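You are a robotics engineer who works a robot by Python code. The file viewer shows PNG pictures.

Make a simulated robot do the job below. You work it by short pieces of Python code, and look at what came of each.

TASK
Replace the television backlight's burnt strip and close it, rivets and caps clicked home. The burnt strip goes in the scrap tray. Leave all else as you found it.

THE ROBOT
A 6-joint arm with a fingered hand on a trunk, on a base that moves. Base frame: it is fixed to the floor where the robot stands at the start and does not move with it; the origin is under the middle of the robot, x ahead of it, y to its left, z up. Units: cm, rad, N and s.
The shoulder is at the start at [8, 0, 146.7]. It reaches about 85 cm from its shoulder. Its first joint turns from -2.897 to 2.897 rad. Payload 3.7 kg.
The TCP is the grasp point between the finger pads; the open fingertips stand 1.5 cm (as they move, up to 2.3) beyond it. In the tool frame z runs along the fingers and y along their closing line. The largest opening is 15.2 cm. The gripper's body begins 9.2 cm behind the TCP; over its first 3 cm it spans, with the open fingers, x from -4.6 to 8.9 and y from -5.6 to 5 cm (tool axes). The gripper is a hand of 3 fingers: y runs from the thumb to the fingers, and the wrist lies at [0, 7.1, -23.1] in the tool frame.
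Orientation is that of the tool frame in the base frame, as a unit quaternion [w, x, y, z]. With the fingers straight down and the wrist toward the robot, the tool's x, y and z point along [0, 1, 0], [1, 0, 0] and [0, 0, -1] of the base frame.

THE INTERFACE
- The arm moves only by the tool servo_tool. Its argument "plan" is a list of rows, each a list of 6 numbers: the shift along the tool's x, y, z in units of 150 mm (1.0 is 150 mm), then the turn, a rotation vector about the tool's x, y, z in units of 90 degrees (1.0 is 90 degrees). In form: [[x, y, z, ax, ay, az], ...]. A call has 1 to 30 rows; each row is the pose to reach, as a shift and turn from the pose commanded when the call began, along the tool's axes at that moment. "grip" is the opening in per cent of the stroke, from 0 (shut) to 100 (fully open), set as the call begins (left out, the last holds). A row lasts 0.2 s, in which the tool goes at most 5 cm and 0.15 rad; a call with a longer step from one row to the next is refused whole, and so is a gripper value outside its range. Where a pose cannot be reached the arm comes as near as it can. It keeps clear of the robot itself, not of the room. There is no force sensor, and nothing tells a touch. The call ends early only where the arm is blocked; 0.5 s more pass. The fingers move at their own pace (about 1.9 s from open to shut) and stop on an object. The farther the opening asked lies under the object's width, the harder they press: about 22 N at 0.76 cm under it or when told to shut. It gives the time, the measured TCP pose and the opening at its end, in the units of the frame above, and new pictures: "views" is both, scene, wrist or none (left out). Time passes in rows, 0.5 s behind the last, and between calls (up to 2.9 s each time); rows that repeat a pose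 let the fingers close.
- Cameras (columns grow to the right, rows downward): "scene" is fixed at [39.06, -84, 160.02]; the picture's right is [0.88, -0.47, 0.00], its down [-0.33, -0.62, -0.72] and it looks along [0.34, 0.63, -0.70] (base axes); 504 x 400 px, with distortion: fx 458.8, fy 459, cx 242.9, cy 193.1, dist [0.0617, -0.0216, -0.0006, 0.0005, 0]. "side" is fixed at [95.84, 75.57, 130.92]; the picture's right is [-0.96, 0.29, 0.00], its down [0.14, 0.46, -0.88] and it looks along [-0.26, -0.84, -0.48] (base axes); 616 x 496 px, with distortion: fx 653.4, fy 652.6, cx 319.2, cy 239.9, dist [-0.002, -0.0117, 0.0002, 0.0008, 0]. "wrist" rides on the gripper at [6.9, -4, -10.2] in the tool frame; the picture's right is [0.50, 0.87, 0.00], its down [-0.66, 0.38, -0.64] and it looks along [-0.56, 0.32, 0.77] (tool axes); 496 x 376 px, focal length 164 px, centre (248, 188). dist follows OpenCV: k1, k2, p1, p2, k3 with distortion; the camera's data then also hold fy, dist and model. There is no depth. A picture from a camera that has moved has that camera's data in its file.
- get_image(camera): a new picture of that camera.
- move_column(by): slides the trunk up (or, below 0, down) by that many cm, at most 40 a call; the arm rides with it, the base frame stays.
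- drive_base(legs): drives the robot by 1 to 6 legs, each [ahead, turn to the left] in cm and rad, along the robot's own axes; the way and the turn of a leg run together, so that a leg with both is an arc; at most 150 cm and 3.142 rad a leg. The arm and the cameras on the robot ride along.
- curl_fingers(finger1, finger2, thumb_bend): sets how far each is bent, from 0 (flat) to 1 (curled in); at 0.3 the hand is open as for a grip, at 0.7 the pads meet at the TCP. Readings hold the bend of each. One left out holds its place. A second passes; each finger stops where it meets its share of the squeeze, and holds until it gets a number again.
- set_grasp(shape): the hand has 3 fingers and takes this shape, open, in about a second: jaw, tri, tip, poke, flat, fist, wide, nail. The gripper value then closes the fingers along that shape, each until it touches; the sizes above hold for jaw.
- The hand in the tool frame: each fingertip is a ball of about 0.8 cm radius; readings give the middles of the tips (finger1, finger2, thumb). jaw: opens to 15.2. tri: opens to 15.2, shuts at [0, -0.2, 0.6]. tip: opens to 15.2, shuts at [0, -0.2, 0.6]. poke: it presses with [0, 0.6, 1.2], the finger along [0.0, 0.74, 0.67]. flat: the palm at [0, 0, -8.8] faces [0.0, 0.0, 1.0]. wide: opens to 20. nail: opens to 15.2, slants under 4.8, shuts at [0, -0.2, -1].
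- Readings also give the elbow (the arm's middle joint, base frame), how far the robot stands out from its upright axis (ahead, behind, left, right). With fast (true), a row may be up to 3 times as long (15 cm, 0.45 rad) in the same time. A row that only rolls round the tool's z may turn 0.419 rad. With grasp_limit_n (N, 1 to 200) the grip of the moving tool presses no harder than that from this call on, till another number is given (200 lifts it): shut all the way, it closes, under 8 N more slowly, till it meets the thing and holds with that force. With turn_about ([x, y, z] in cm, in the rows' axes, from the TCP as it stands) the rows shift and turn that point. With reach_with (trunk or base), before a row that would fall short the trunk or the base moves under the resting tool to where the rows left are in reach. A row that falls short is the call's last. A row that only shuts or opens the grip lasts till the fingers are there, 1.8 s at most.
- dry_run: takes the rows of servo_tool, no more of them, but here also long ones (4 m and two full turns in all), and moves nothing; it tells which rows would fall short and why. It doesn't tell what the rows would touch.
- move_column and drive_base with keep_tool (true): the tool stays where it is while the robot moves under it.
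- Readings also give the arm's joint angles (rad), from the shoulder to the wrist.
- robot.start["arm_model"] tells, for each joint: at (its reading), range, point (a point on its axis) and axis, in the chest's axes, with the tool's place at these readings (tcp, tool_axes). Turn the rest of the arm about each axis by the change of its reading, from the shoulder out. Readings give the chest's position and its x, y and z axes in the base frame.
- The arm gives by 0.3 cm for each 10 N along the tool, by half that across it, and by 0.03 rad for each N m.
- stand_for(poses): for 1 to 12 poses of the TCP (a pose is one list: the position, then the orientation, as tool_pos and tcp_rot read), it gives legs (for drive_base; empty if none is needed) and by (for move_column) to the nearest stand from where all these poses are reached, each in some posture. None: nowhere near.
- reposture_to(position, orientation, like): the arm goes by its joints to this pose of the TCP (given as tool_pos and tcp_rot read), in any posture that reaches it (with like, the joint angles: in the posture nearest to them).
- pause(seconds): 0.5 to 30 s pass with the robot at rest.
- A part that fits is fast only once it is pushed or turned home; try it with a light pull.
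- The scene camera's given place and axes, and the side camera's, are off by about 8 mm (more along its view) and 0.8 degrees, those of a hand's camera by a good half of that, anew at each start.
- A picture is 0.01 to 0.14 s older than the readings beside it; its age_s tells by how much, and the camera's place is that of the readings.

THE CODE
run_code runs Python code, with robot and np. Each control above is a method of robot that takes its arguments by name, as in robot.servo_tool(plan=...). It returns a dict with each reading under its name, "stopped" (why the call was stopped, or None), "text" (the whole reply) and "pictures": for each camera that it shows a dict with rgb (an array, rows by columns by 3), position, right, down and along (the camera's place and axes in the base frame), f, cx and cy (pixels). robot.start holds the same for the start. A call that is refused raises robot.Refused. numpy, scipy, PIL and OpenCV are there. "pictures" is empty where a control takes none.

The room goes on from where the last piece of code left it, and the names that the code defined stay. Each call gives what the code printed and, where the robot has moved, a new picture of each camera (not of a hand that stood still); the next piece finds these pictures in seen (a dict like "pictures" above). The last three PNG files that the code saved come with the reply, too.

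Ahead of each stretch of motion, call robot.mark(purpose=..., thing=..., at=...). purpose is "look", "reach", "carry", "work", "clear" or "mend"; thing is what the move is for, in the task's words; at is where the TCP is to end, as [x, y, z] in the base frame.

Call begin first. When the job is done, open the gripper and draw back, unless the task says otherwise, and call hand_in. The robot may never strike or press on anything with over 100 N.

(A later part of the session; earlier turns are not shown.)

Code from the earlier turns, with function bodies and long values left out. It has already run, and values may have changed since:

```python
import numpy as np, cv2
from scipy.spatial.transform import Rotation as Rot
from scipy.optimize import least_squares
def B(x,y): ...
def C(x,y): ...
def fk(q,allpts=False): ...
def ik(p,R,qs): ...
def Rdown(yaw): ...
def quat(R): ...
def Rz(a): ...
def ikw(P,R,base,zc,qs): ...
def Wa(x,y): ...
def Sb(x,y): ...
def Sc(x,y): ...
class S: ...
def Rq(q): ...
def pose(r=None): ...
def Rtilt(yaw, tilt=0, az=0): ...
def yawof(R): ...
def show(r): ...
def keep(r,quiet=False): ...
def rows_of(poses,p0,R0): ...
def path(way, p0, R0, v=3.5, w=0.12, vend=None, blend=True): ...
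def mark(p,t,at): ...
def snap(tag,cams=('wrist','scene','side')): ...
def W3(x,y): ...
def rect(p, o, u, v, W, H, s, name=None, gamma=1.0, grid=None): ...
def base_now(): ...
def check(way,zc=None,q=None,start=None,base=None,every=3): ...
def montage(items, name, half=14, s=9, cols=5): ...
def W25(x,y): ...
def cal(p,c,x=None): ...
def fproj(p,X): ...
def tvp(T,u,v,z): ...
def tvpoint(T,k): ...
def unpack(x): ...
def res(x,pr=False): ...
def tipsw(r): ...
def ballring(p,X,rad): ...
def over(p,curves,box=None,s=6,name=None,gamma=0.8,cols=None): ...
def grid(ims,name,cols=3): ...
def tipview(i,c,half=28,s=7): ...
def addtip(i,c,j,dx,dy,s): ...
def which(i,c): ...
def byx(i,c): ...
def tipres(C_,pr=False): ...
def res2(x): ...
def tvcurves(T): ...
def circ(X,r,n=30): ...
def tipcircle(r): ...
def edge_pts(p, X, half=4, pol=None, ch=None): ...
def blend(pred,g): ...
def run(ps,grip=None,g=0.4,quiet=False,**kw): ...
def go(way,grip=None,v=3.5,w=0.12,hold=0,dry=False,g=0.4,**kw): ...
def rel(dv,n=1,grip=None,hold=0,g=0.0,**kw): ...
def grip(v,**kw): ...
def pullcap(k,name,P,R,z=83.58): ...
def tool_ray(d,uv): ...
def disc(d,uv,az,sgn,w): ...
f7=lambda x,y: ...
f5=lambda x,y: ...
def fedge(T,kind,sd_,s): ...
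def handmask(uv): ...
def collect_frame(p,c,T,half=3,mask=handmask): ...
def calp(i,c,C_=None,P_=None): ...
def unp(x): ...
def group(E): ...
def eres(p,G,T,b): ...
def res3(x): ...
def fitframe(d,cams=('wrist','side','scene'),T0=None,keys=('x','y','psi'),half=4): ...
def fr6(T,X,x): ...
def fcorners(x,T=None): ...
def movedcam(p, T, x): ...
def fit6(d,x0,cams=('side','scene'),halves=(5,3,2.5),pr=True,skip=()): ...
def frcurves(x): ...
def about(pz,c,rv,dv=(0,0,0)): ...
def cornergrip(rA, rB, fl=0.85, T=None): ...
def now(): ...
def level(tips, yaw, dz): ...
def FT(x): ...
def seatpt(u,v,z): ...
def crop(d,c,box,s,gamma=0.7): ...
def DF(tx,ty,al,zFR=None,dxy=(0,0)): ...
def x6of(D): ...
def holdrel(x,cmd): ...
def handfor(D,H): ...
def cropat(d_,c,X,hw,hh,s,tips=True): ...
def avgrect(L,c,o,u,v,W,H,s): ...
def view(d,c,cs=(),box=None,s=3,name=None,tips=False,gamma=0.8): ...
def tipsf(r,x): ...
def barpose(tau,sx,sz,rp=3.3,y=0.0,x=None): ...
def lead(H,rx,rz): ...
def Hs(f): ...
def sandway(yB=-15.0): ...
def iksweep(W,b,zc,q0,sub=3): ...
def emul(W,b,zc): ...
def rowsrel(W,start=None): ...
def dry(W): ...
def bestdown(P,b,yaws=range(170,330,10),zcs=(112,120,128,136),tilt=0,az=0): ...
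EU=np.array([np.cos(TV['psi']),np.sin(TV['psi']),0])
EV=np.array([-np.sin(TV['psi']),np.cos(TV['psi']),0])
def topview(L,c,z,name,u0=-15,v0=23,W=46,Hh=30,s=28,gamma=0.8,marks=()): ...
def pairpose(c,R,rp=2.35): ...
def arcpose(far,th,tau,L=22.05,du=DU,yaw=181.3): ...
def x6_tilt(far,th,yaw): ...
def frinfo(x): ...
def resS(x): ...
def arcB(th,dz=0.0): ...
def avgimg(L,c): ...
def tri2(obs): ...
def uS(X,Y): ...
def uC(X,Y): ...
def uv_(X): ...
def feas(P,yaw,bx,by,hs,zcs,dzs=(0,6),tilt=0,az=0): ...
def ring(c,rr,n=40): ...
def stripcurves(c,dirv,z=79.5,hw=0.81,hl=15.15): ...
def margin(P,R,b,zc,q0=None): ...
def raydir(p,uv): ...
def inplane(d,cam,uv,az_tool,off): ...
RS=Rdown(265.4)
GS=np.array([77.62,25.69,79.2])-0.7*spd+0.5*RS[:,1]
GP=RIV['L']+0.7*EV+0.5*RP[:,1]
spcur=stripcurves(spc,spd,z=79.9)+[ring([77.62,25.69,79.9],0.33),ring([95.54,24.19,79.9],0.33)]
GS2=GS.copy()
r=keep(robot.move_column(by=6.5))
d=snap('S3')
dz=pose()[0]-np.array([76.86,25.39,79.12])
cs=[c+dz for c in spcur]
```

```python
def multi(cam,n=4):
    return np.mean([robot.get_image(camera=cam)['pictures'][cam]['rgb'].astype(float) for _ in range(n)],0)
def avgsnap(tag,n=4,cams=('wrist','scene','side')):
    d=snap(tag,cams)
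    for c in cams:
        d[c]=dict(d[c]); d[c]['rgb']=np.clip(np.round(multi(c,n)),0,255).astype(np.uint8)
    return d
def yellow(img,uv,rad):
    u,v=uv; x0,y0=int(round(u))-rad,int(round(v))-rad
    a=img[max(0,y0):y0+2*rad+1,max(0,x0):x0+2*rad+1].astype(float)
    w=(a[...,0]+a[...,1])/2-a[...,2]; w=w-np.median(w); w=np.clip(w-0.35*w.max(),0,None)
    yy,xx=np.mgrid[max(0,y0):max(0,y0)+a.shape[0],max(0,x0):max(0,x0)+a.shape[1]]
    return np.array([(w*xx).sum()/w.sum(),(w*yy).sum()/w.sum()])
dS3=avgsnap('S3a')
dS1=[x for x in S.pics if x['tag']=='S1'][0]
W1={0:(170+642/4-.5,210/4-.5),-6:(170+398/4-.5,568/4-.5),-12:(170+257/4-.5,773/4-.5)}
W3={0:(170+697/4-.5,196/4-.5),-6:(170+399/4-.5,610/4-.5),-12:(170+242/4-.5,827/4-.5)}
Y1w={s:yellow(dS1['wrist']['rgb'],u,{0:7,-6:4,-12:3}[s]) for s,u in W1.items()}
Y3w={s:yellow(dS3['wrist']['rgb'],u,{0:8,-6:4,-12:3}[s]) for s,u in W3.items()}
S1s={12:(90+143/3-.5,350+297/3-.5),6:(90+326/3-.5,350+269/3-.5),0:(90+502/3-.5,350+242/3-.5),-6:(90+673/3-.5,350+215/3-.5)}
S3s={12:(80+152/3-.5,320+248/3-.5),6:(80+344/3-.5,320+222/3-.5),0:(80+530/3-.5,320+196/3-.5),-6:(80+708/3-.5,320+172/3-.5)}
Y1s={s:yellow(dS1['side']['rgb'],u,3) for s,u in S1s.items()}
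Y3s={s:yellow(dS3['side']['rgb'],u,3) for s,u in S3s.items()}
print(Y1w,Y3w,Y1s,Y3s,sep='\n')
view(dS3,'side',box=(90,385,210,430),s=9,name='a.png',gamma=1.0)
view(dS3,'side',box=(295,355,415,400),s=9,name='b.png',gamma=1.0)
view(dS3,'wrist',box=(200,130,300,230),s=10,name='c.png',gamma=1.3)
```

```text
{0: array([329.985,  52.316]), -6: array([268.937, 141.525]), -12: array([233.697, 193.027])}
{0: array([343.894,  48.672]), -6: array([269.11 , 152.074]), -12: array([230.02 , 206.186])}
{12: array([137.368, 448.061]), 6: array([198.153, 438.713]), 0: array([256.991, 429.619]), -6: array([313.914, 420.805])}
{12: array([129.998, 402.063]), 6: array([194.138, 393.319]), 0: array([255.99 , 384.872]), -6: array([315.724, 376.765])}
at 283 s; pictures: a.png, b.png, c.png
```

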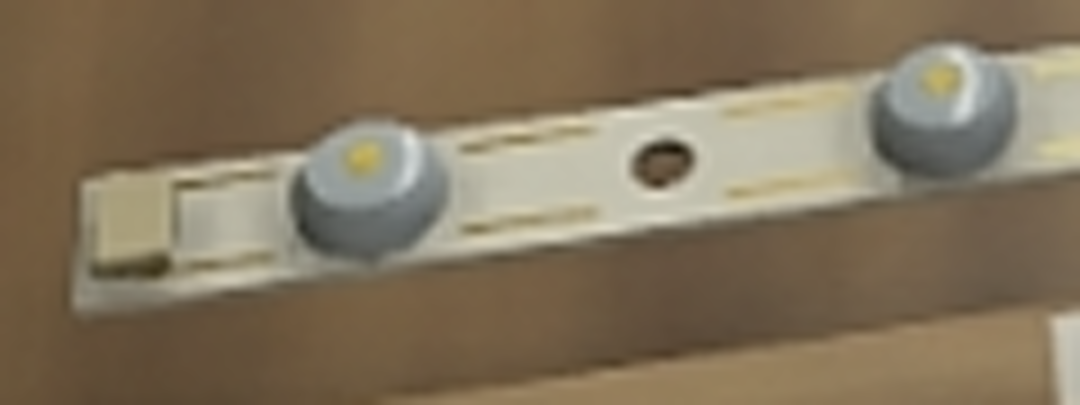

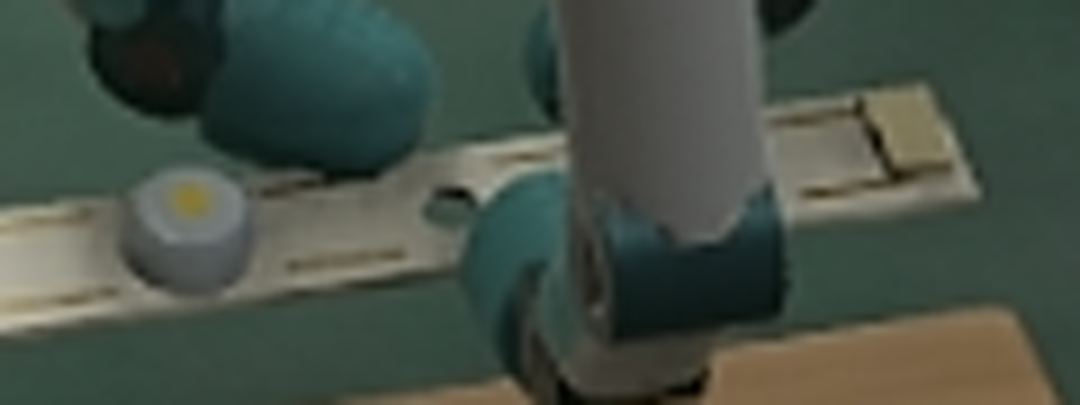

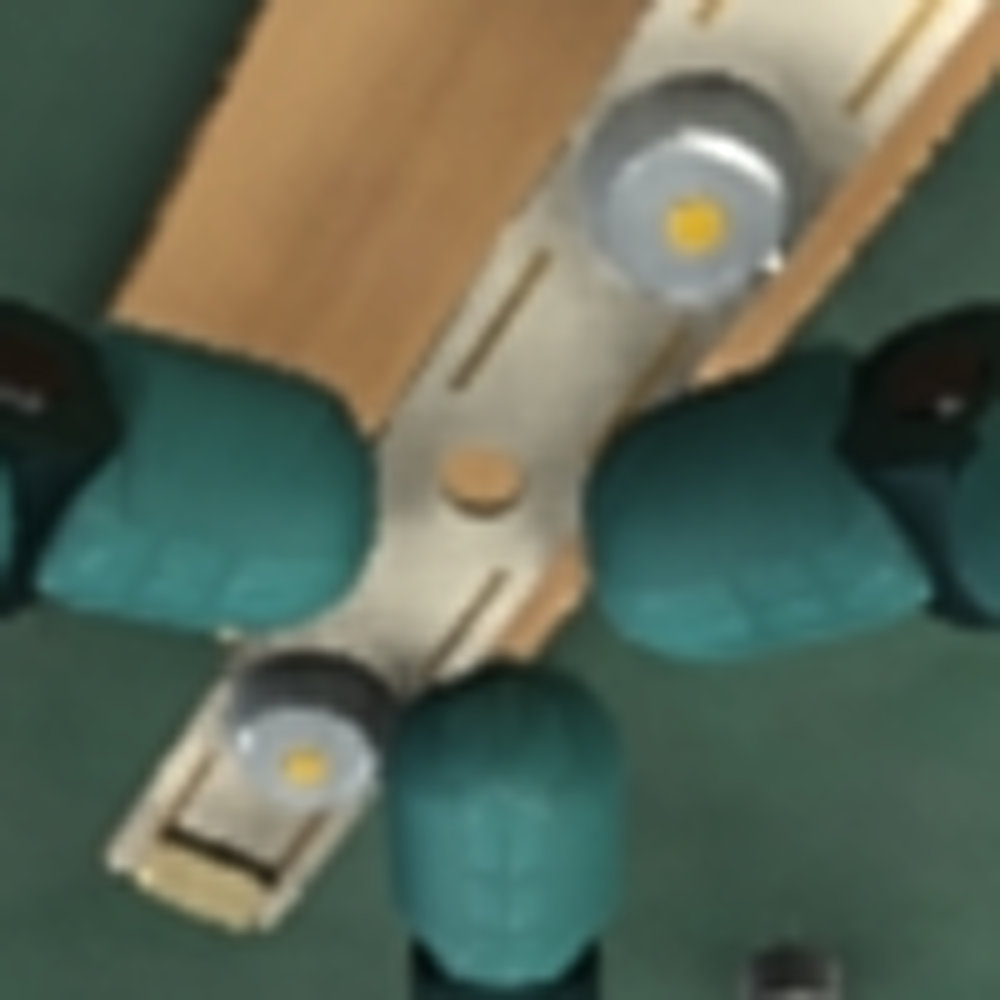

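```python
def spts(x,pts):
    # x: centre(3), yaw,pitch,roll in deg; strip axes: s (long end), t (left of s), h
    R=Rot.from_euler('ZYX',x[3:6],degrees=True).as_matrix()
    return np.array(x[:3])+np.array(pts,float)@R.T
def obsres(d,x,obs,off):
    out=[]
    for cam,L in obs.items():
        p=cal(d[cam],cam)
        uv=fproj(p,spts(x,[a[0] for a in L]))-np.array([a[1] for a in L])
        if cam!='wrist': uv=uv+off[cam]
        out.append((uv*np.array([a[2] for a in L])[:,None]).ravel())
    return np.concatenate(out)
def mk(hd,pt):
    k=pt/6
    o1={'wrist':[((s*k,0,hd),u,1) for s,u in Y1w.items()]+[((-9*k,0,-0.02),(170+317/4-.5,666/4-.5),0.7)],
        'side':[((s*k,0,hd),u,1) for s,u in Y1s.items()]+[((9*k,0,0),(90+238/3-.5,350+296/3-.5),0.5),((-9*k,0,0),(90+757/3-.5,350+215/3-.5),0.5)]}
    o3={'wrist':[((s*k,0,hd),u,1) for s,u in Y3w.items()]+[((-9*k,0,0),(200+48.3-.5,130+48.3-.5),1),((-15.15,0.81,0),(200+10.8-.5,130+86-.5),0.5),((-15.15,-0.81,0),(200+26.8-.5,130+93.2-.5),0.5)],
        'side':[((s*k,0,hd),u,1) for s,u in Y3s.items()]+[((9*k,0,0),(90+663/9-.5,385+163/9-.5),1),((-9*k,0,0),(295+452/9-.5,355+205/9-.5),0.7),
                ((15.15,-0.81,0),(90+82/9-.5,385+180/9-.5),0.5),((15.15,0.81,0),(90+75/9-.5,385+300/9-.5),0.4),((-15.15,-0.81,0),(295+925/9-.5,355+85/9-.5),0.5),((-15.15,0.81,0),(295+980/9-.5,355+190/9-.5),0.4)]}
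    return o1,o3
def F(z):
    o1,o3=mk(z[0],z[1])
    x1=np.r_[z[2:6],0,0]; x3=z[6:12]
    return np.r_[obsres(dS1,x1,o1,{'side':z[12:14]}),obsres(dS3,x3,o3,{'side':z[14:16]}),z[12:16]*0.15,(z[1]-6)*20]
z0=np.r_[0.57,6,86.57,24.85,79.9,-4.6, 86.4,25,86,-4.6,0,0, 0,0,0,0]
f=least_squares(F,z0); z=f.x; print(np.round(z,3)); print(np.round(f.fun,2))
print('sd',np.round(np.sqrt(np.diag(np.linalg.inv(f.jac.T@f.jac)))*0.2,3))
HD,PT6=z[0],z[1]; xS3=z[6:12]
P_,R_=pose(dS3['r'])
Rs=Rot.from_euler('ZYX',xS3[3:],degrees=True).as_matrix()
HOLDc=R_.T@(xS3[:3]-P_); HOLDR=R_.T@Rs
print('centre in tool',HOLDc,'axes in tool',HOLDR.T, 'holes in tool',HOLDc-9*HOLDR[:,0],HOLDc+9*HOLDR[:,0])
```

```text
[ 0.717  6.002 86.644 24.937 79.767 -4.641 86.565 25.191 86.022 -4.63  -0.446 -7.981  0.593 -0.689  0.67  -0.982]
[ 0.04  0.04 -0.08  0.04 -0.14  0.03  0.24 -0.15 -0.09  0.04  0.03 -0.03  0.07 -0.06  0.06 -0.08 -0.04  0.16 -0.13  0.13 -0.09  0.21  0.07 -0.13
  0.02 -0.17  0.35 -0.19  0.3   0.42 -0.54  0.23 -0.2  -0.04 -0.01 -0.04  0.15 -0.03  0.22 -0.07 -0.17 -0.09 -0.11  0.18 -0.9   0.2  -0.77  0.29
  1.26 -0.06  0.52 -0.05  0.09 -0.1   0.1  -0.15  0.05]
sd [0.019 0.005 0.007 0.012 0.028 0.072 0.006 0.02  0.027 0.098 0.108 1.02  0.122 0.17  0.106 0.159]
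centre in tool [ 9.888 -0.584 -0.551] axes in tool [[ 1.     0.003 -0.012]
 [ 0.004 -0.99   0.139]
 [-0.011 -0.139 -0.99 ]] holes in tool [ 0.888 -0.609 -0.445] [18.887 -0.559 -0.657]
at 283 s; pictures: none, as the robot has not moved
```

```python
POST={'L':np.array([71.31,-11.58,79.5]),'R':np.array([71.44,-29.60,79.5])}
def handfor_strip(z,PLp=None,PRp=None):
    a=POST['L'] if PLp is None else PLp; b_=POST['R'] if PRp is None else PRp
    want=np.degrees(np.arctan2(*(b_-a)[[1,0]]))
    R0=Rdown(180.0); s0=R0@HOLDR[:,0]; yaw=180.0+want-np.degrees(np.arctan2(s0[1],s0[0]))
    R=Rdown(yaw); P=(a+b_)/2-R@HOLDc; P[2]=z
    return P,R
Pp,Rp=handfor_strip(81.6); print(Pp,yawof(Rp))
way=[(np.array([75.8,21,86.2]),Rdown(257),3.0),(Pp+[0.3,1.0,4.2],Rdown(182),3.0),(Pp,Rp,1.6)]
q=check(way)
r=go(way,w=0.10)
def heldpose(d):
    P,R=pose(d['r']); return P+R@HOLDc,R@HOLDR
def stripcv(c,Rs):
    pts=[(15.15,.81),(15.15,-.81),(-15.15,-.81),(-15.15,.81),(15.15,.81)]
    cs=[np.linspace(c+Rs@np.r_[pts[i],0],c+Rs@np.r_[pts[i+1],0],14) for i in range(4)]
    th=np.linspace(0,2*np.pi,20)
    for s in (-9,9): cs.append(c+np.c_[s+0.3*np.cos(th),0.3*np.sin(th),0*th]@Rs.T)
    return cs
def postcv(): return [ring(POST[k]+[0,0,h],0.2) for k in 'LR' for h in (-0.3,0.6)]
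d=avgsnap('S4'); dS4=d
cs=stripcv(*heldpose(d))+postcv()
view(d,'wrist',cs=cs,box=(170,0,420,240),s=4,name='a.png')
view(d,'side',cs=cs,box=(245,165,345,275),s=9,name='b.png',gamma=1.1)
view(d,'scene',cs=cs,box=(195,175,295,285),s=9,name='c.png',gamma=1.2)
```

```text
[ 70.692 -10.709  81.6  ] 180.57166880354757
0 [76.474 24.434 85.659] 264 [ 0.179  1.043  0.662  0.642 -1.426  1.97 ] err 0.00 elbow [ 50.477   9.812 108.681]
3 [75.066 16.314 86.139] 246 [ 0.297  0.806  1.184  0.56  -1.551  2.288] err 0.00 elbow [ 47.189   5.502 101.736]
6 [73.777  8.076 86.032] 225 [ 0.425  0.678  1.44   0.452 -1.567  2.522] err 0.00 elbow [44.662  1.933 98.463]
9 [72.487 -0.161 85.924] 205 [ 0.558  0.606  1.579  0.331 -1.559  2.715] err 0.00 elbow [42.765 -1.129 96.772]
12 [71.197 -8.399 85.817] 185 [ 0.693  0.577  1.629  0.2   -1.533  2.891] err 0.00 elbow [41.577 -3.93  96.155]
15 [ 70.728 -10.588  82.105] 181 [ 0.731  0.527  1.567  0.177 -1.417  2.902] err 0.00 elbow [40.059 -4.38  95.107]
16 [ 70.692 -10.709  81.6  ] 181 [ 0.734  0.521  1.557  0.177 -1.402  2.9  ] err 0.00 elbow [39.888 -4.383 94.987]
t 287.5 pos [ 70.81 -10.8   81.68] yaw 180.7 z [0.006, -0.003, -1.0] gap 1.99 stopped None
   q [0.74, 0.525, 0.0, 1.552, 0.178, -1.396, 2.894] tips [[1.44, 0.84, -1.13], [-1.43, 0.81, -1.14], [0.06, -2.02, -0.92]] bend [0.72, 0.72, 0.56] base [13.11, -2.8, 0.47] chest [13.39, -2.82, 122.83] elbow [39.8, -4.56, 95.21]
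at 287 s; pictures: scene, wrist, side, a.png, b.png, c.png
```

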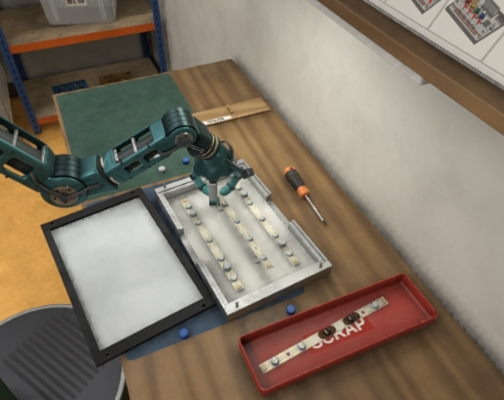

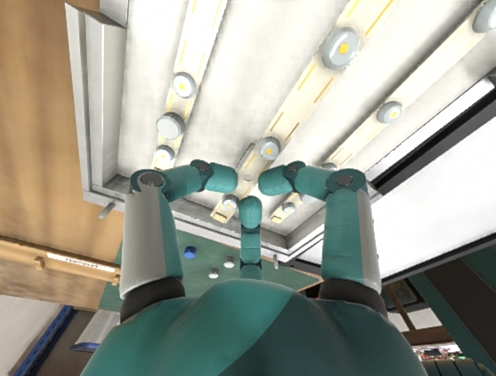

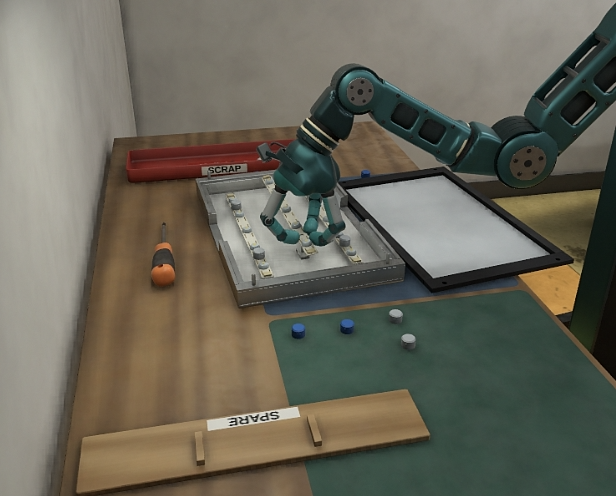

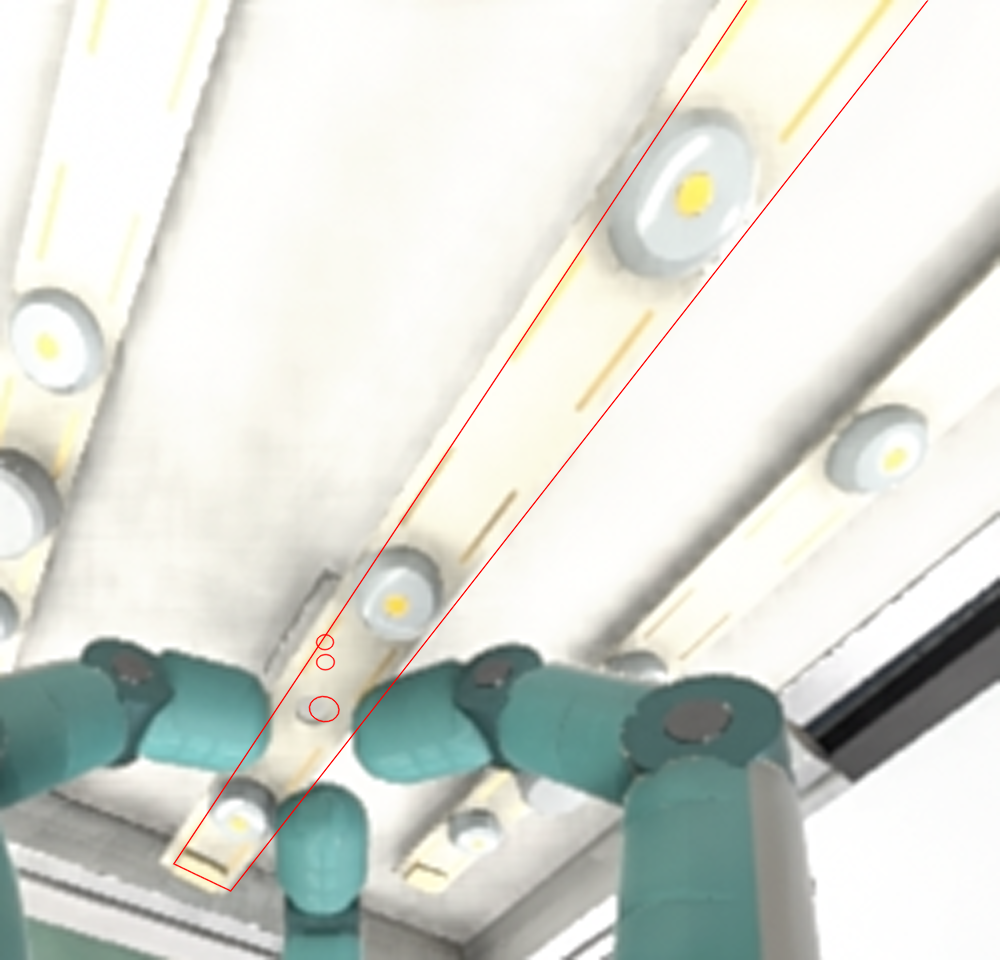

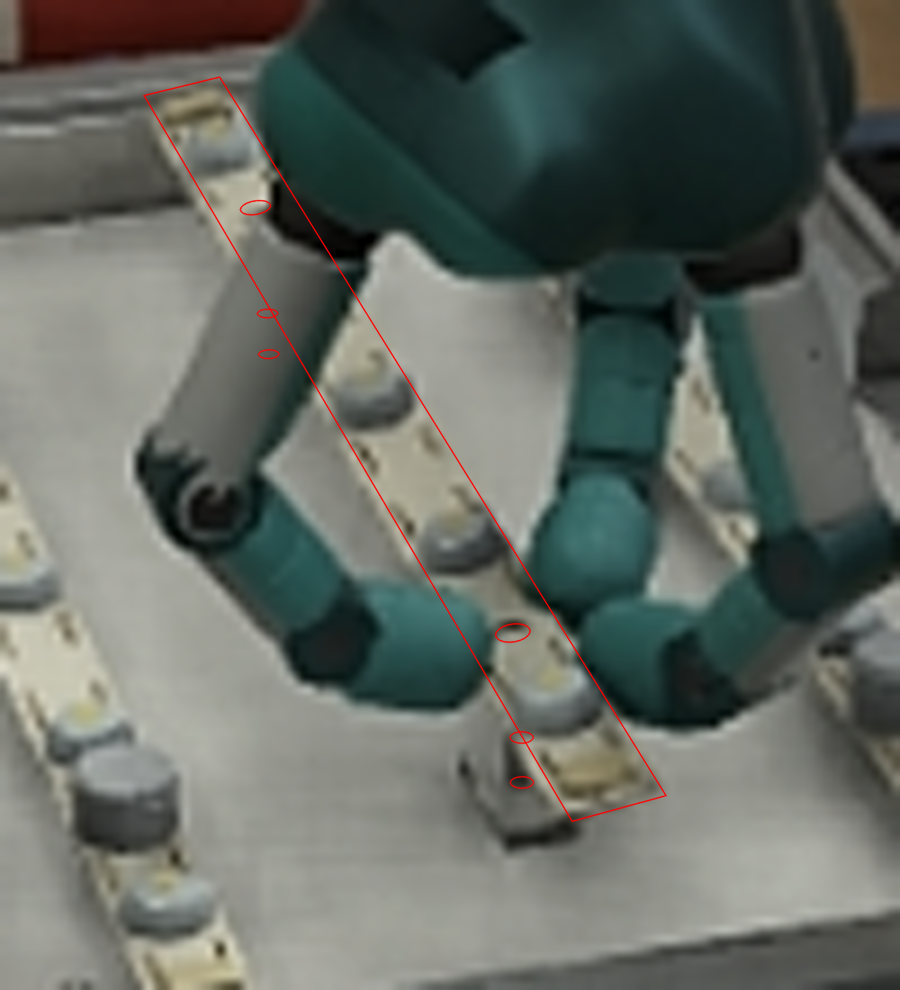

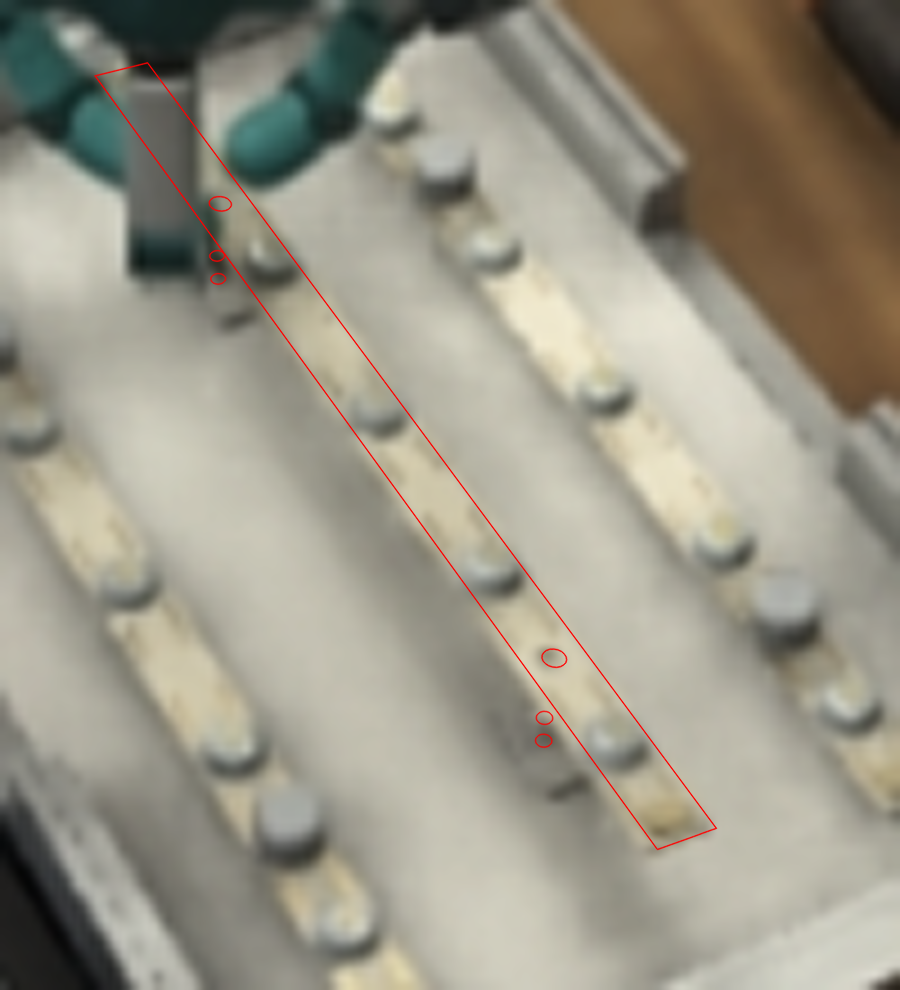

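```python
dd={x['tag']:x for x in S.pics}
C0=(POST['L']+POST['R'])/2
def grid(u,v,h): return C0+u*EU+v*EV+np.array([0,0,h])
def finddots(d,cands,minc=18):
    img=d['wrist']['rgb']; p=cal(d['wrist'],'wrist'); out={}
    for k,X in cands.items():
        if (X-np.array(p['position']))@np.array(p['along'])<2: continue
        uv=fproj(p,X[None])[0]
        if not(4<uv[0]<491 and 4<uv[1]<371): continue
        dist=(X-np.array(p['position']))@np.array(p['along']); rad=int(max(3,round(0.5*164/dist)))
        x0,y0=int(round(uv[0])),int(round(uv[1]))
        a=img[max(0,y0-rad):y0+rad+1,max(0,x0-rad):x0+rad+1].astype(float); w=(a[...,0]+a[...,1])/2-a[...,2]
        if w.max()-np.median(w)<minc or (a[...,1]-a[...,0]).max()>35: continue
        c=yellow(img,uv,rad); c=yellow(img,c,max(2,rad-1)); out[k]=c
    return out
cands={(u,v):grid(u,v,HD) for u in (-7,0,7) for v in (-12,-6,0,6,12)}
tags=['r0','L0','L1','B0','B3','B5','B6','B7','B8','B10','S3a','S4']
OB={}
for t in tags:
    c={k:X for k,X in cands.items() if not(k[0]==0 and (t in('B10','S3a','S4') or k[1] in (0,6)))}
    OB[t]=finddots(dd[t],c)
    p=cal(dd[t]['wrist'],'wrist')
    print(t,{k:np.round(v-fproj(p,cands[k][None])[0],1).tolist() for k,v in OB[t].items()})
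```

```text
r0 {(-7, -6): [-0.9, -1.6], (-7, 0): [0.0, -1.7], (-7, 12): [0.9, -1.1], (0, 12): [1.6, -1.1], (7, -12): [-2.1, -0.1], (7, -6): [-0.6, -0.2], (7, 0): [0.8, -0.1], (7, 6): [2.2, -0.0]}
L0 {(-7, -12): [-0.5, -0.8], (-7, 0): [-0.5, -1.0], (-7, 6): [-0.1, -1.0], (-7, 12): [0.2, -1.2], (0, -12): [-0.9, -0.9], (0, -6): [-0.7, -1.1], (7, -6): [-1.3, -0.7], (7, 0): [-0.7, -0.9], (7, 6): [-0.1, -0.9], (7, 12): [0.8, -1.0]}
L1 {(-7, -12): [-1.1, -0.8], (-7, -6): [-0.6, -0.9], (-7, 0): [-0.8, -1.0], (-7, 6): [-0.8, -1.3], (-7, 12): [-0.7, -1.2], (0, -12): [-1.8, -0.7], (0, -6): [-1.2, -1.1], (7, -6): [-2.1, -0.7], (7, 0): [-1.6, -0.8], (7, 6): [-1.0, -0.8], (7, 12): [-0.3, -0.8]}
B0 {(-7, -6): [0.2, -1.3], (-7, 0): [1.0, -1.2], (-7, 12): [1.1, -1.5], (0, 12): [1.9, -1.4], (7, -12): [0.1, -0.7], (7, -6): [1.0, -0.7], (7, 0): [1.8, -0.8], (7, 6): [2.8, -0.5]}
B3 {(-7, -12): [-0.8, -0.8], (-7, -6): [-0.4, -0.9], (-7, 6): [0.8, -1.2], (-7, 12): [1.6, -1.2], (0, 12): [4.7, -0.6], (7, -12): [-1.5, 1.3], (7, -6): [0.7, 1.1], (7, 0): [3.1, 0.9]}
B5 {(-7, -6): [0.6, -1.5], (-7, 6): [1.6, -1.3], (-7, 12): [1.6, -1.2], (0, 12): [4.0, -0.9], (7, -12): [0.4, -0.7], (7, -6): [1.5, -0.7], (7, 0): [2.4, -0.6], (7, 6): [4.0, -0.6]}
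B6 {(-7, -12): [-0.2, -1.7], (-7, 0): [1.1, -1.8], (-7, 12): [1.7, -1.4], (0, -12): [0.7, -2.7], (0, -6): [1.5, -2.5], (0, 12): [5.4, -1.2], (7, -12): [-0.9, -0.5], (7, -6): [1.7, -0.7], (7, 0): [4.2, -0.8]}
B7 {(-7, -12): [0.4, -0.2], (-7, -6): [0.7, -0.4], (-7, 0): [1.5, -0.5], (-7, 12): [2.8, -0.7], (0, -12): [1.6, -0.7], (0, -6): [2.1, -0.4], (0, 12): [6.8, 0.6], (7, -12): [0.4, 2.0], (7, -6): [2.5, 2.1], (7, 0): [4.4, 2.7]}
B8 {(-7, -12): [0.3, -0.3], (-7, -6): [0.9, -0.4], (-7, 0): [1.7, -0.4], (-7, 12): [2.8, -0.6], (0, -12): [1.6, -0.7], (0, -6): [2.2, -0.4], (0, 12): [6.4, 0.4], (7, -12): [0.5, 2.2], (7, -6): [2.6, 2.1], (7, 0): [4.6, 2.4]}
B10 {(-7, -12): [-0.3, -1.2], (-7, -6): [-0.0, -1.4], (-7, 0): [0.4, -1.5], (-7, 12): [1.9, -1.3], (7, -12): [-1.3, -0.4], (7, -6): [0.1, -0.3], (7, 0): [1.8, -0.3], (7, 6): [3.8, -0.2]}
S3a {(-7, -12): [3.8, -1.4], (7, 6): [-0.6, -1.0], (7, 12): [-0.7, -0.6]}
S4 {(-7, 0): [-2.0, -1.1], (-7, 12): [-1.4, -0.9], (7, 6): [-2.1, -0.9], (7, 12): [-1.6, -1.0]}
at 287 s; pictures: none, as the robot has not moved
```

```python
def campert(p,x):
    q=dict(p); Rr=Rot.from_rotvec(np.radians(x[3:6])).as_matrix()
    q['position']=np.array(p['position'])+x[:3]
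    for k in('right','down','along'): q[k]=Rr@np.array(p[k])
    return q
use=['r0','L0','L1','B0','B3','B5','B6','B7','B10','S4']
OBc={t:{k:v for k,v in OB[t].items() if not(k[0]==0 and t not in('r0','L0','L1','B0'))} for t in use}
OBc['L0'].pop((0,-6),None); OBc['L1'].pop((0,-6),None)
def lay(z,k):
    i={-7:0,0:1,7:2}[k[0]]; du,dv,dy=z[3*i:3*i+3]
    return grid(k[0]+du+np.radians(dy)*-k[1],k[1]+dv,HD+z[9])
CW={t:cal(dd[t]['wrist'],'wrist') for t in use}
def F(z):
    out=[]
    for i,t in enumerate(use):
        x=z[10+6*i:16+6*i]; p=campert(CW[t],x)
        ks=list(OBc[t]); out.append((fproj(p,np.array([lay(z,k) for k in ks]))-np.array([OBc[t][k] for k in ks])).ravel()/0.15)
        out.append(x[:3]/0.1); out.append(x[3:]/0.2)
    return np.concatenate(out)
f=least_squares(F,np.zeros(10+6*len(use)),loss='soft_l1'); zL=f.x
print('layout near',zL[:3],'mid',zL[3:6],'far',zL[6:9],'dz',zL[9],'rms',np.sqrt(np.mean(f.fun**2)))
for i,t in enumerate(use): print(t,zL[10+6*i:16+6*i])
```

```text
layout near [0.003 0.031 0.001] mid [ 0.001  0.021 -0.056] far [-0.004  0.009 -0.011] dz -0.18482806437817045 rms 0.7076137538013493
r0 [ 0.039 -0.074  0.074 -0.058  0.087 -0.047]
L0 [-0.05   0.006 -0.022  0.118 -0.059  0.01 ]
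L1 [-0.036 -0.069 -0.026  0.121 -0.003  0.022]
B0 [-0.004  0.038 -0.01   0.038  0.059 -0.004]
B3 [ 0.078 -0.03   0.032  0.094 -0.1    0.059]
B5 [-0.026  0.073  0.043 -0.008 -0.036 -0.057]
B6 [-0.     0.085  0.072 -0.079 -0.128  0.041]
B7 [ 0.135  0.084 -0.095  0.105  0.078 -0.046]
B10 [ 0.011 -0.05   0.021  0.167 -0.016 -0.113]
S4 [-0.144 -0.044 -0.146  0.167  0.065 -0.056]
at 287 s; pictures: none, as the robot has not moved
```

```python
ZDOT=79.5+HD+zL[9]; ZS=ZDOT-HD
for k in 'LR': POST[k]=POST[k]+0.02*EV
C0=(POST['L']+POST['R'])/2
def gdot(u,v): return np.r_[(C0+u*EU+v*EV)[:2],ZDOT]
def dotsin(d,cam,cands,rad=None,minc=8):
    img=d[cam]['rgb']; p=cal(d[cam],cam); out={}
    for k,X in cands.items():
        dist=(X-np.array(p['position']))@np.array(p['along'])
        if dist<2: continue
        uv=fproj(p,X[None])[0]
        if not(4<uv[0]<img.shape[1]-5 and 4<uv[1]<img.shape[0]-5): continue
        rr=rad or int(max(3,round(0.5*164/dist)))
        x0,y0=int(round(uv[0])),int(round(uv[1]))
        a=img[max(0,y0-rr):y0+rr+1,max(0,x0-rr):x0+rr+1].astype(float); w=(a[...,0]+a[...,1])/2-a[...,2]
        if w.max()-np.median(w)<minc or (a[...,1]-a[...,0]).max()>30: continue
        c=yellow(img,uv,rr); out[k]=yellow(img,c,max(1,rr-1))
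    return out
def fitheld(d,verbose=True,useside=True):
    c,Rs=heldpose(d); x0=np.r_[c,Rot.from_matrix(Rs).as_euler('ZYX',degrees=True)]
    G={(u,v):gdot(u,v) for u in(-7,7) for v in(-12,-6,0,6,12)}
    Hc={s:spts(x0,[(s,0,HD)])[0] for s in(-12,-6,0,6,12)}
    ob={'wrist':(dotsin(d,'wrist',G,minc=18),dotsin(d,'wrist',Hc,minc=18))}
    if useside: ob['side']=(dotsin(d,'side',G,2),dotsin(d,'side',Hc,2))
    P={c_:cal(d[c_],c_) for c_ in ob}
    def F(z):
        x=z[:6]; out=[]
        for c_,(g,h) in ob.items():
            p=campert(P[c_],z[6:12]) if c_=='wrist' else P[c_]; off=0 if c_=='wrist' else z[12:14]; sd=0.15 if c_=='wrist' else 0.35
            if g: out.append(((fproj(p,np.array([G[k] for k in g]))+off-np.array(list(g.values())))/sd).ravel())
            if h: out.append(((fproj(p,spts(x,[(s,0,HD) for s in h]))+off-np.array(list(h.values())))/sd).ravel())
        out+=[z[6:9]/0.1,z[9:12]/0.2,z[12:14]/0.7,[(x[3]-x0[3])/0.6,(x[4]-x0[4])/0.5,(x[5]-x0[5])/1.0]]
        return np.concatenate(out)
    f=least_squares(F,np.r_[x0,np.zeros(8)],loss='soft_l1'); x=f.x[:6]
    hl=spts(x,[(-9,0,0),(9,0,0)])
    if verbose:
        print({c_:(list(g),list(h)) for c_,(g,h) in ob.items()}); print('res',np.round(f.fun,1)); print('x0',x0,'\nx ',x,'cam',f.x[6:])
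        print('hole-post L',hl[0]-np.r_[POST['L'][:2],ZS],'R',hl[1]-np.r_[POST['R'][:2],ZS])
    return x,hl
print(ZS)
x4,hl=fitheld(dS4)
x4w,hlw=fitheld(dS4,useside=False)
print(S.cmd[0],yawof(S.cmd[1]))
```

```text
79.31517193562183
{'wrist': ([(-7, 0), (-7, 12), (7, 6), (7, 12)], [-12, -6, 0]), 'side': ([(-7, 12), (7, -12), (7, -6), (7, 0), (7, 6), (7, 12)], [-12, -6])}
res [-0.5  0.1  0.7  0.4 -0.1 -1.1  0.3  0.5 -0.1 -0.9  0.4  1.4 -0.2 -0.2 -0.  -0.5  2.2  5.5 -0.7 -0.2  0.3  0.   0.3 -0.4 -0.3  0.6 -0.2 -0.9 -0.2
  0.6 -1.5 -0.2 -1.3  0.4  0.1 -0.  -0.4 -0.9 -0.4  1.2  0. ]
x0 [ 71.517 -20.678  82.263 -89.434  -0.838  -7.648] 
x  [ 71.564 -20.608  82.163 -89.681  -0.25   -7.648] cam [-0.148 -0.024 -0.129  0.087  0.024 -0.003 -0.271 -0.662]
hole-post L [ 0.204 -0.048  2.809] R [ 0.174 -0.028  2.887]
{'wrist': ([(-7, 0), (-7, 12), (7, 6), (7, 12)], [-12, -6, 0])}
res [-0.5  0.2  0.6  0.3 -0.1 -1.   0.4  0.6 -0.3 -0.6  0.6  1.1 -0.2 -0.2 -1.5 -0.3 -1.3  0.5  0.2 -0.   0.   0.  -0.5  1.4  0. ]
x0 [ 71.517 -20.678  82.263 -89.434  -0.838  -7.648] 
x  [ 71.56  -20.611  82.149 -89.719  -0.132  -7.648] cam [-0.146 -0.029 -0.13   0.105  0.032 -0.005  0.     0.   ]
hole-post L [ 0.206 -0.051  2.813] R [ 0.165 -0.031  2.854]
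[ 70.739 -10.745  81.632] 180.63461139494126
at 287 s; pictures: none, as the robot has not moved
```

```python
p0,R0=S.cmd
p1=p0+[-0.19,0.04,-1.45]
r=run([(p0+[-0.12,0.03,-0.6],R0),(p0+[-0.19,0.04,-1.2],R0),(p1,R0)],g=0.0)
d=avgsnap('S5'); dS5=d
x5,hl=fitheld(d)
view(d,'wrist',box=(200,130,300,230),s=10,name='a.png',gamma=1.6)
view(d,'side',box=(245,165,345,275),s=9,name='b.png',gamma=1.1)
view(d,'scene',box=(195,175,295,285),s=9,name='c.png',gamma=1.2)
```

```text
t 288.4 pos [ 70.64 -10.73  80.23] yaw 180.7 z [0.004, -0.004, -1.0] gap 1.99 stopped None
   q [0.74, 0.504, 0.0, 1.531, 0.18, -1.356, 2.887] tips [[1.44, 0.84, -1.13], [-1.43, 0.81, -1.14], [0.06, -2.02, -0.92]] bend [0.72, 0.72, 0.56] base [13.11, -2.8, 0.47] chest [13.39, -2.81, 122.83] elbow [39.42, -4.03, 94.76]
{'wrist': ([(-7, 0), (-7, 12), (7, 6), (7, 12)], [-12, -6, 0]), 'side': ([(-7, 12), (7, -12), (7, -6), (7, 0), (7, 6), (7, 12)], [-12, -6, 0, 12])}
res [-0.3  0.  -0.2  0.3 -0.1 -1.2  0.9  1.1  0.2 -0.9 -0.1  2.6 -0.  -0.3 -0.4 -0.7  2.   4.9 -1.   0.2  0.1 -0.3  0.3 -0.7 -0.4  0.4  0.2  0.8 -0.
 -0.8 -1.2 -1.   4.3  5.1 -0.5 -0.3 -0.5 -0.1  0.1  0.4 -0.4 -1.1 -0.3  0.9  0. ]
x0 [ 71.347 -20.607  80.826 -89.433  -0.919  -7.729] 
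x  [ 71.391 -20.518  80.762 -89.597  -0.445  -7.729] cam [-0.055 -0.028 -0.049 -0.022  0.022  0.082 -0.292 -0.756]
hole-post L [0.018 0.042 1.377] R [0.014 0.063 1.516]
at 288 s; pictures: scene, wrist, side, a.png, b.png, c.png
```

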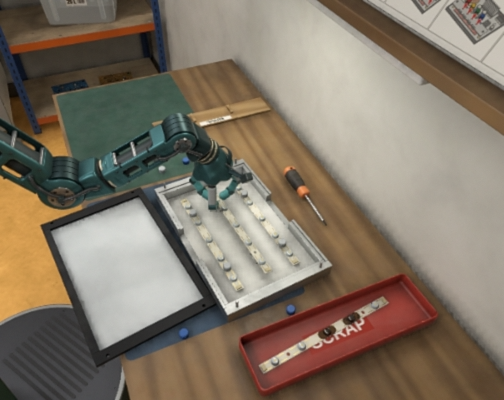

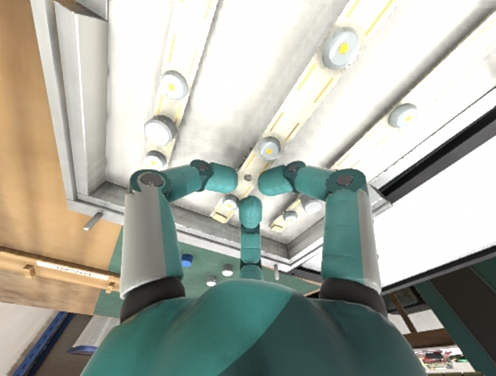

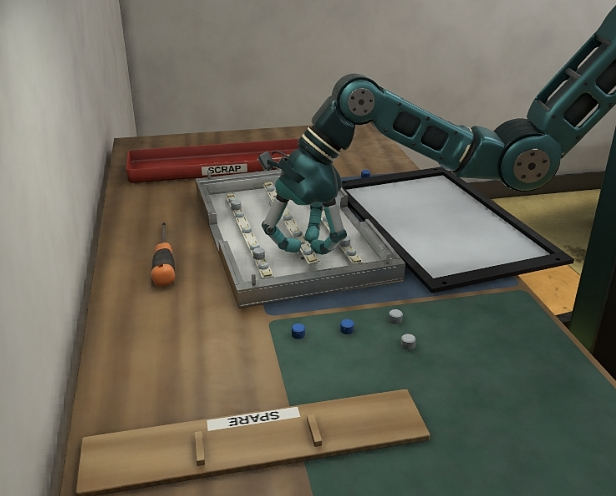

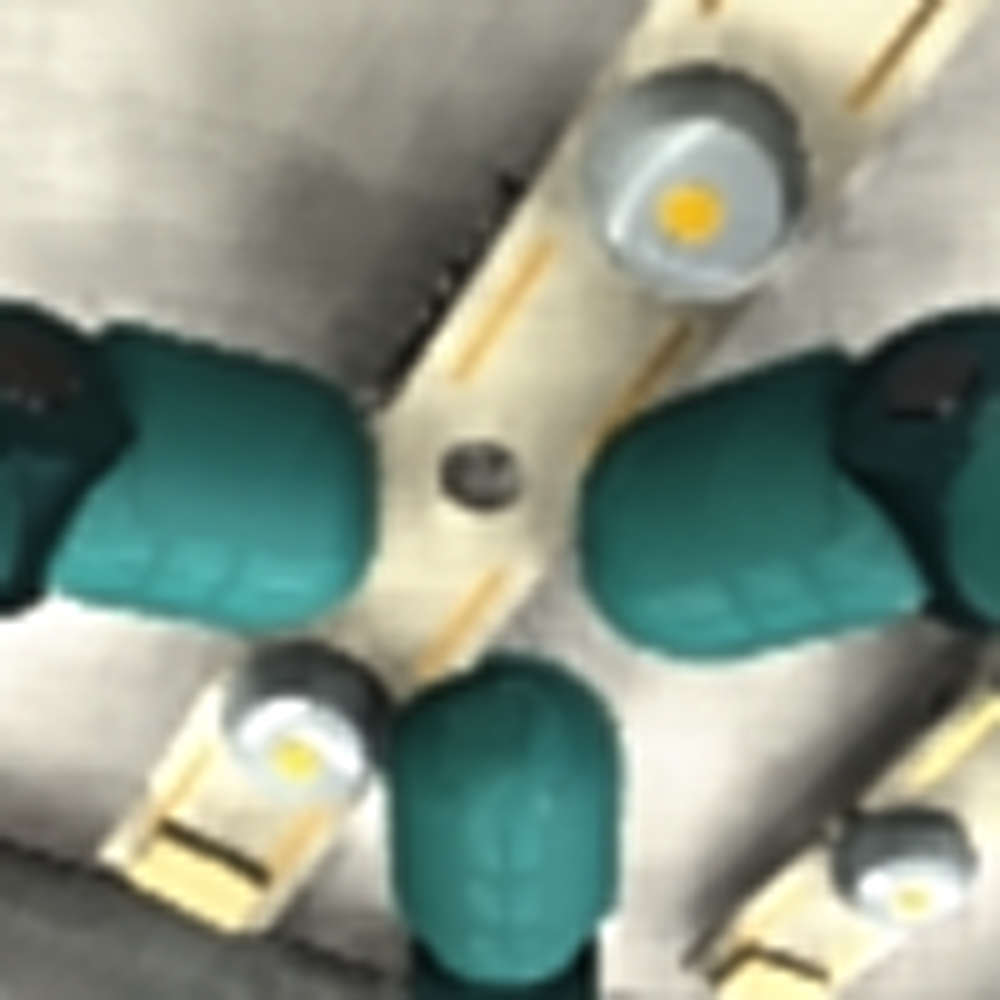

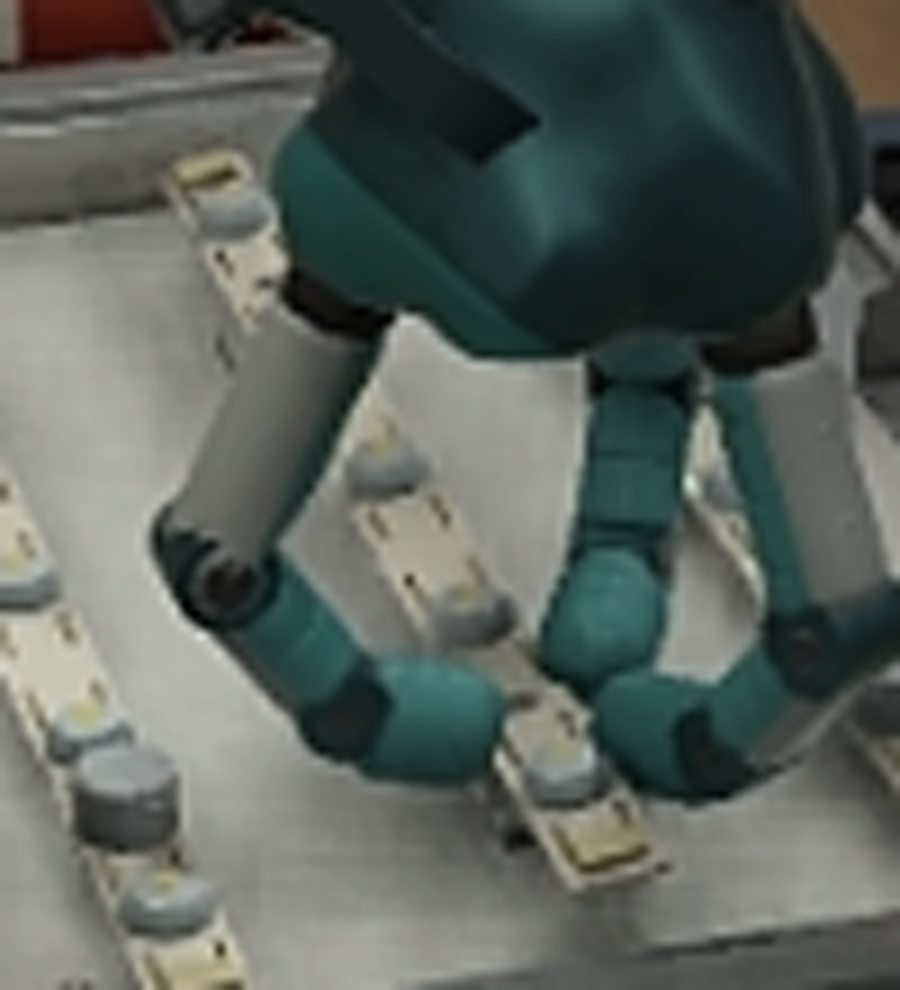

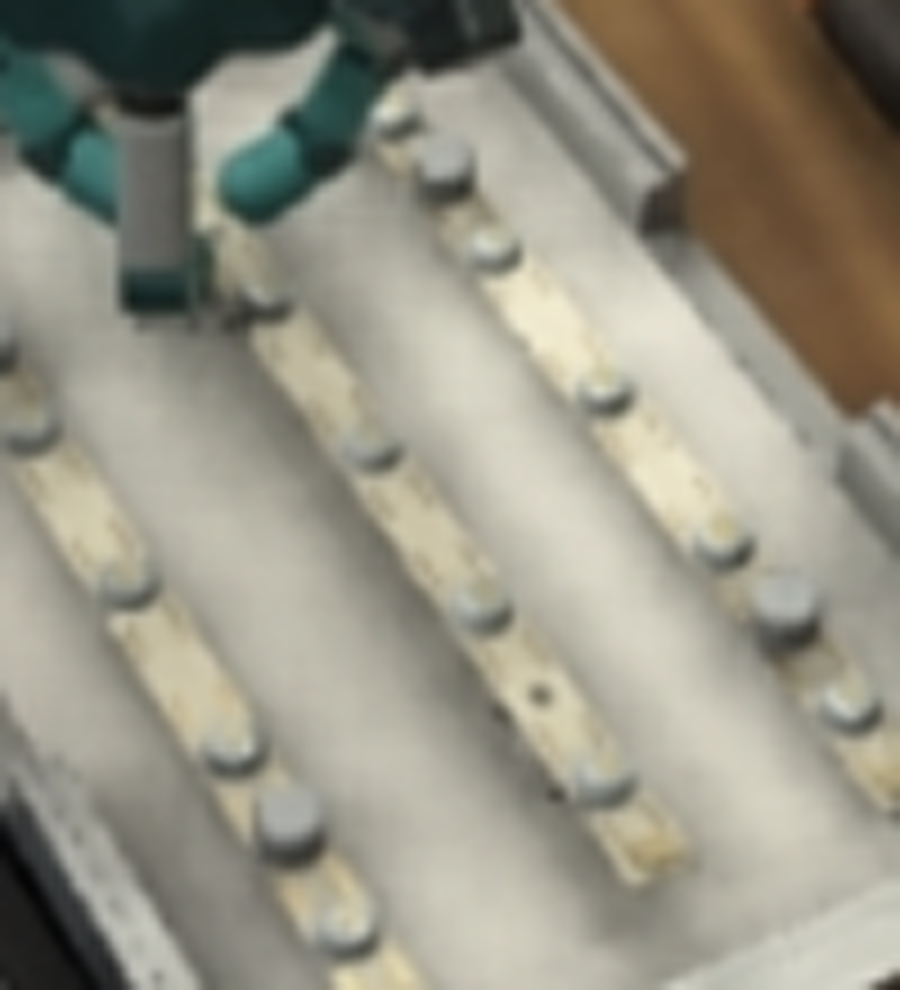

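```python
p0,R0=S.cmd
r=run([(p0+[-0.01,-0.04,-z],R0) for z in (0.25,0.55,0.85,1.1)],g=0.0)
d=avgsnap('S6'); dS6=d
x6,hl=fitheld(d)
view(d,'wrist',box=(200,130,300,230),s=10,name='a.png',gamma=1.6)
view(d,'side',box=(245,165,345,275),s=9,name='b.png',gamma=1.1)
view(d,'scene',box=(225,225,295,285),s=12,name='c.png',gamma=1.4)
```

```text
t 289.5 pos [ 70.62 -10.68  79.23] yaw 180.7 z [0.004, -0.004, -1.0] gap 1.99 stopped None
   q [0.742, 0.494, 0.0, 1.506, 0.182, -1.323, 2.878] tips [[1.44, 0.84, -1.13], [-1.3, 0.75, -1.1], [0.06, -2.02, -0.92]] bend [0.72, 0.72, 0.56] base [13.11, -2.8, 0.47] chest [13.39, -2.81, 122.83] elbow [39.01, -4.24, 94.6]
{'wrist': ([(-7, 0), (-7, 12), (7, 6)], [-12, -6, 0]), 'side': ([(-7, 12), (7, -12), (7, -6), (7, 0), (7, 6), (7, 12)], [-12, -6, 0, 12])}
res [-0.5  0.1  0.6  0.2  0.1 -0.2  0.3 -0.6 -0.6  2.   0.2 -0.4 -0.4 -0.9  2.   5.1 -1.  -0.3 -0.2 -0.5  0.2 -1.2 -0.4  0.3  0.3  0.2  0.2  1.  -0.9
 -0.7  2.3  4.9 -1.1 -0.1 -1.5  0.   0.   0.  -0.4 -1.2 -0.1  0.8 -0. ]
x0 [ 71.327 -20.557  79.826 -89.433  -0.919  -7.729] 
x  [ 71.388 -20.609  79.717 -89.478  -0.524  -7.729] cam [-0.108 -0.008 -0.151  0.     0.006  0.006 -0.301 -0.821]
hole-post L [-0.004 -0.05   0.32 ] R [ 0.03  -0.029  0.485]
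at 290 s; pictures: scene, wrist, side, a.png, b.png, c.png
```

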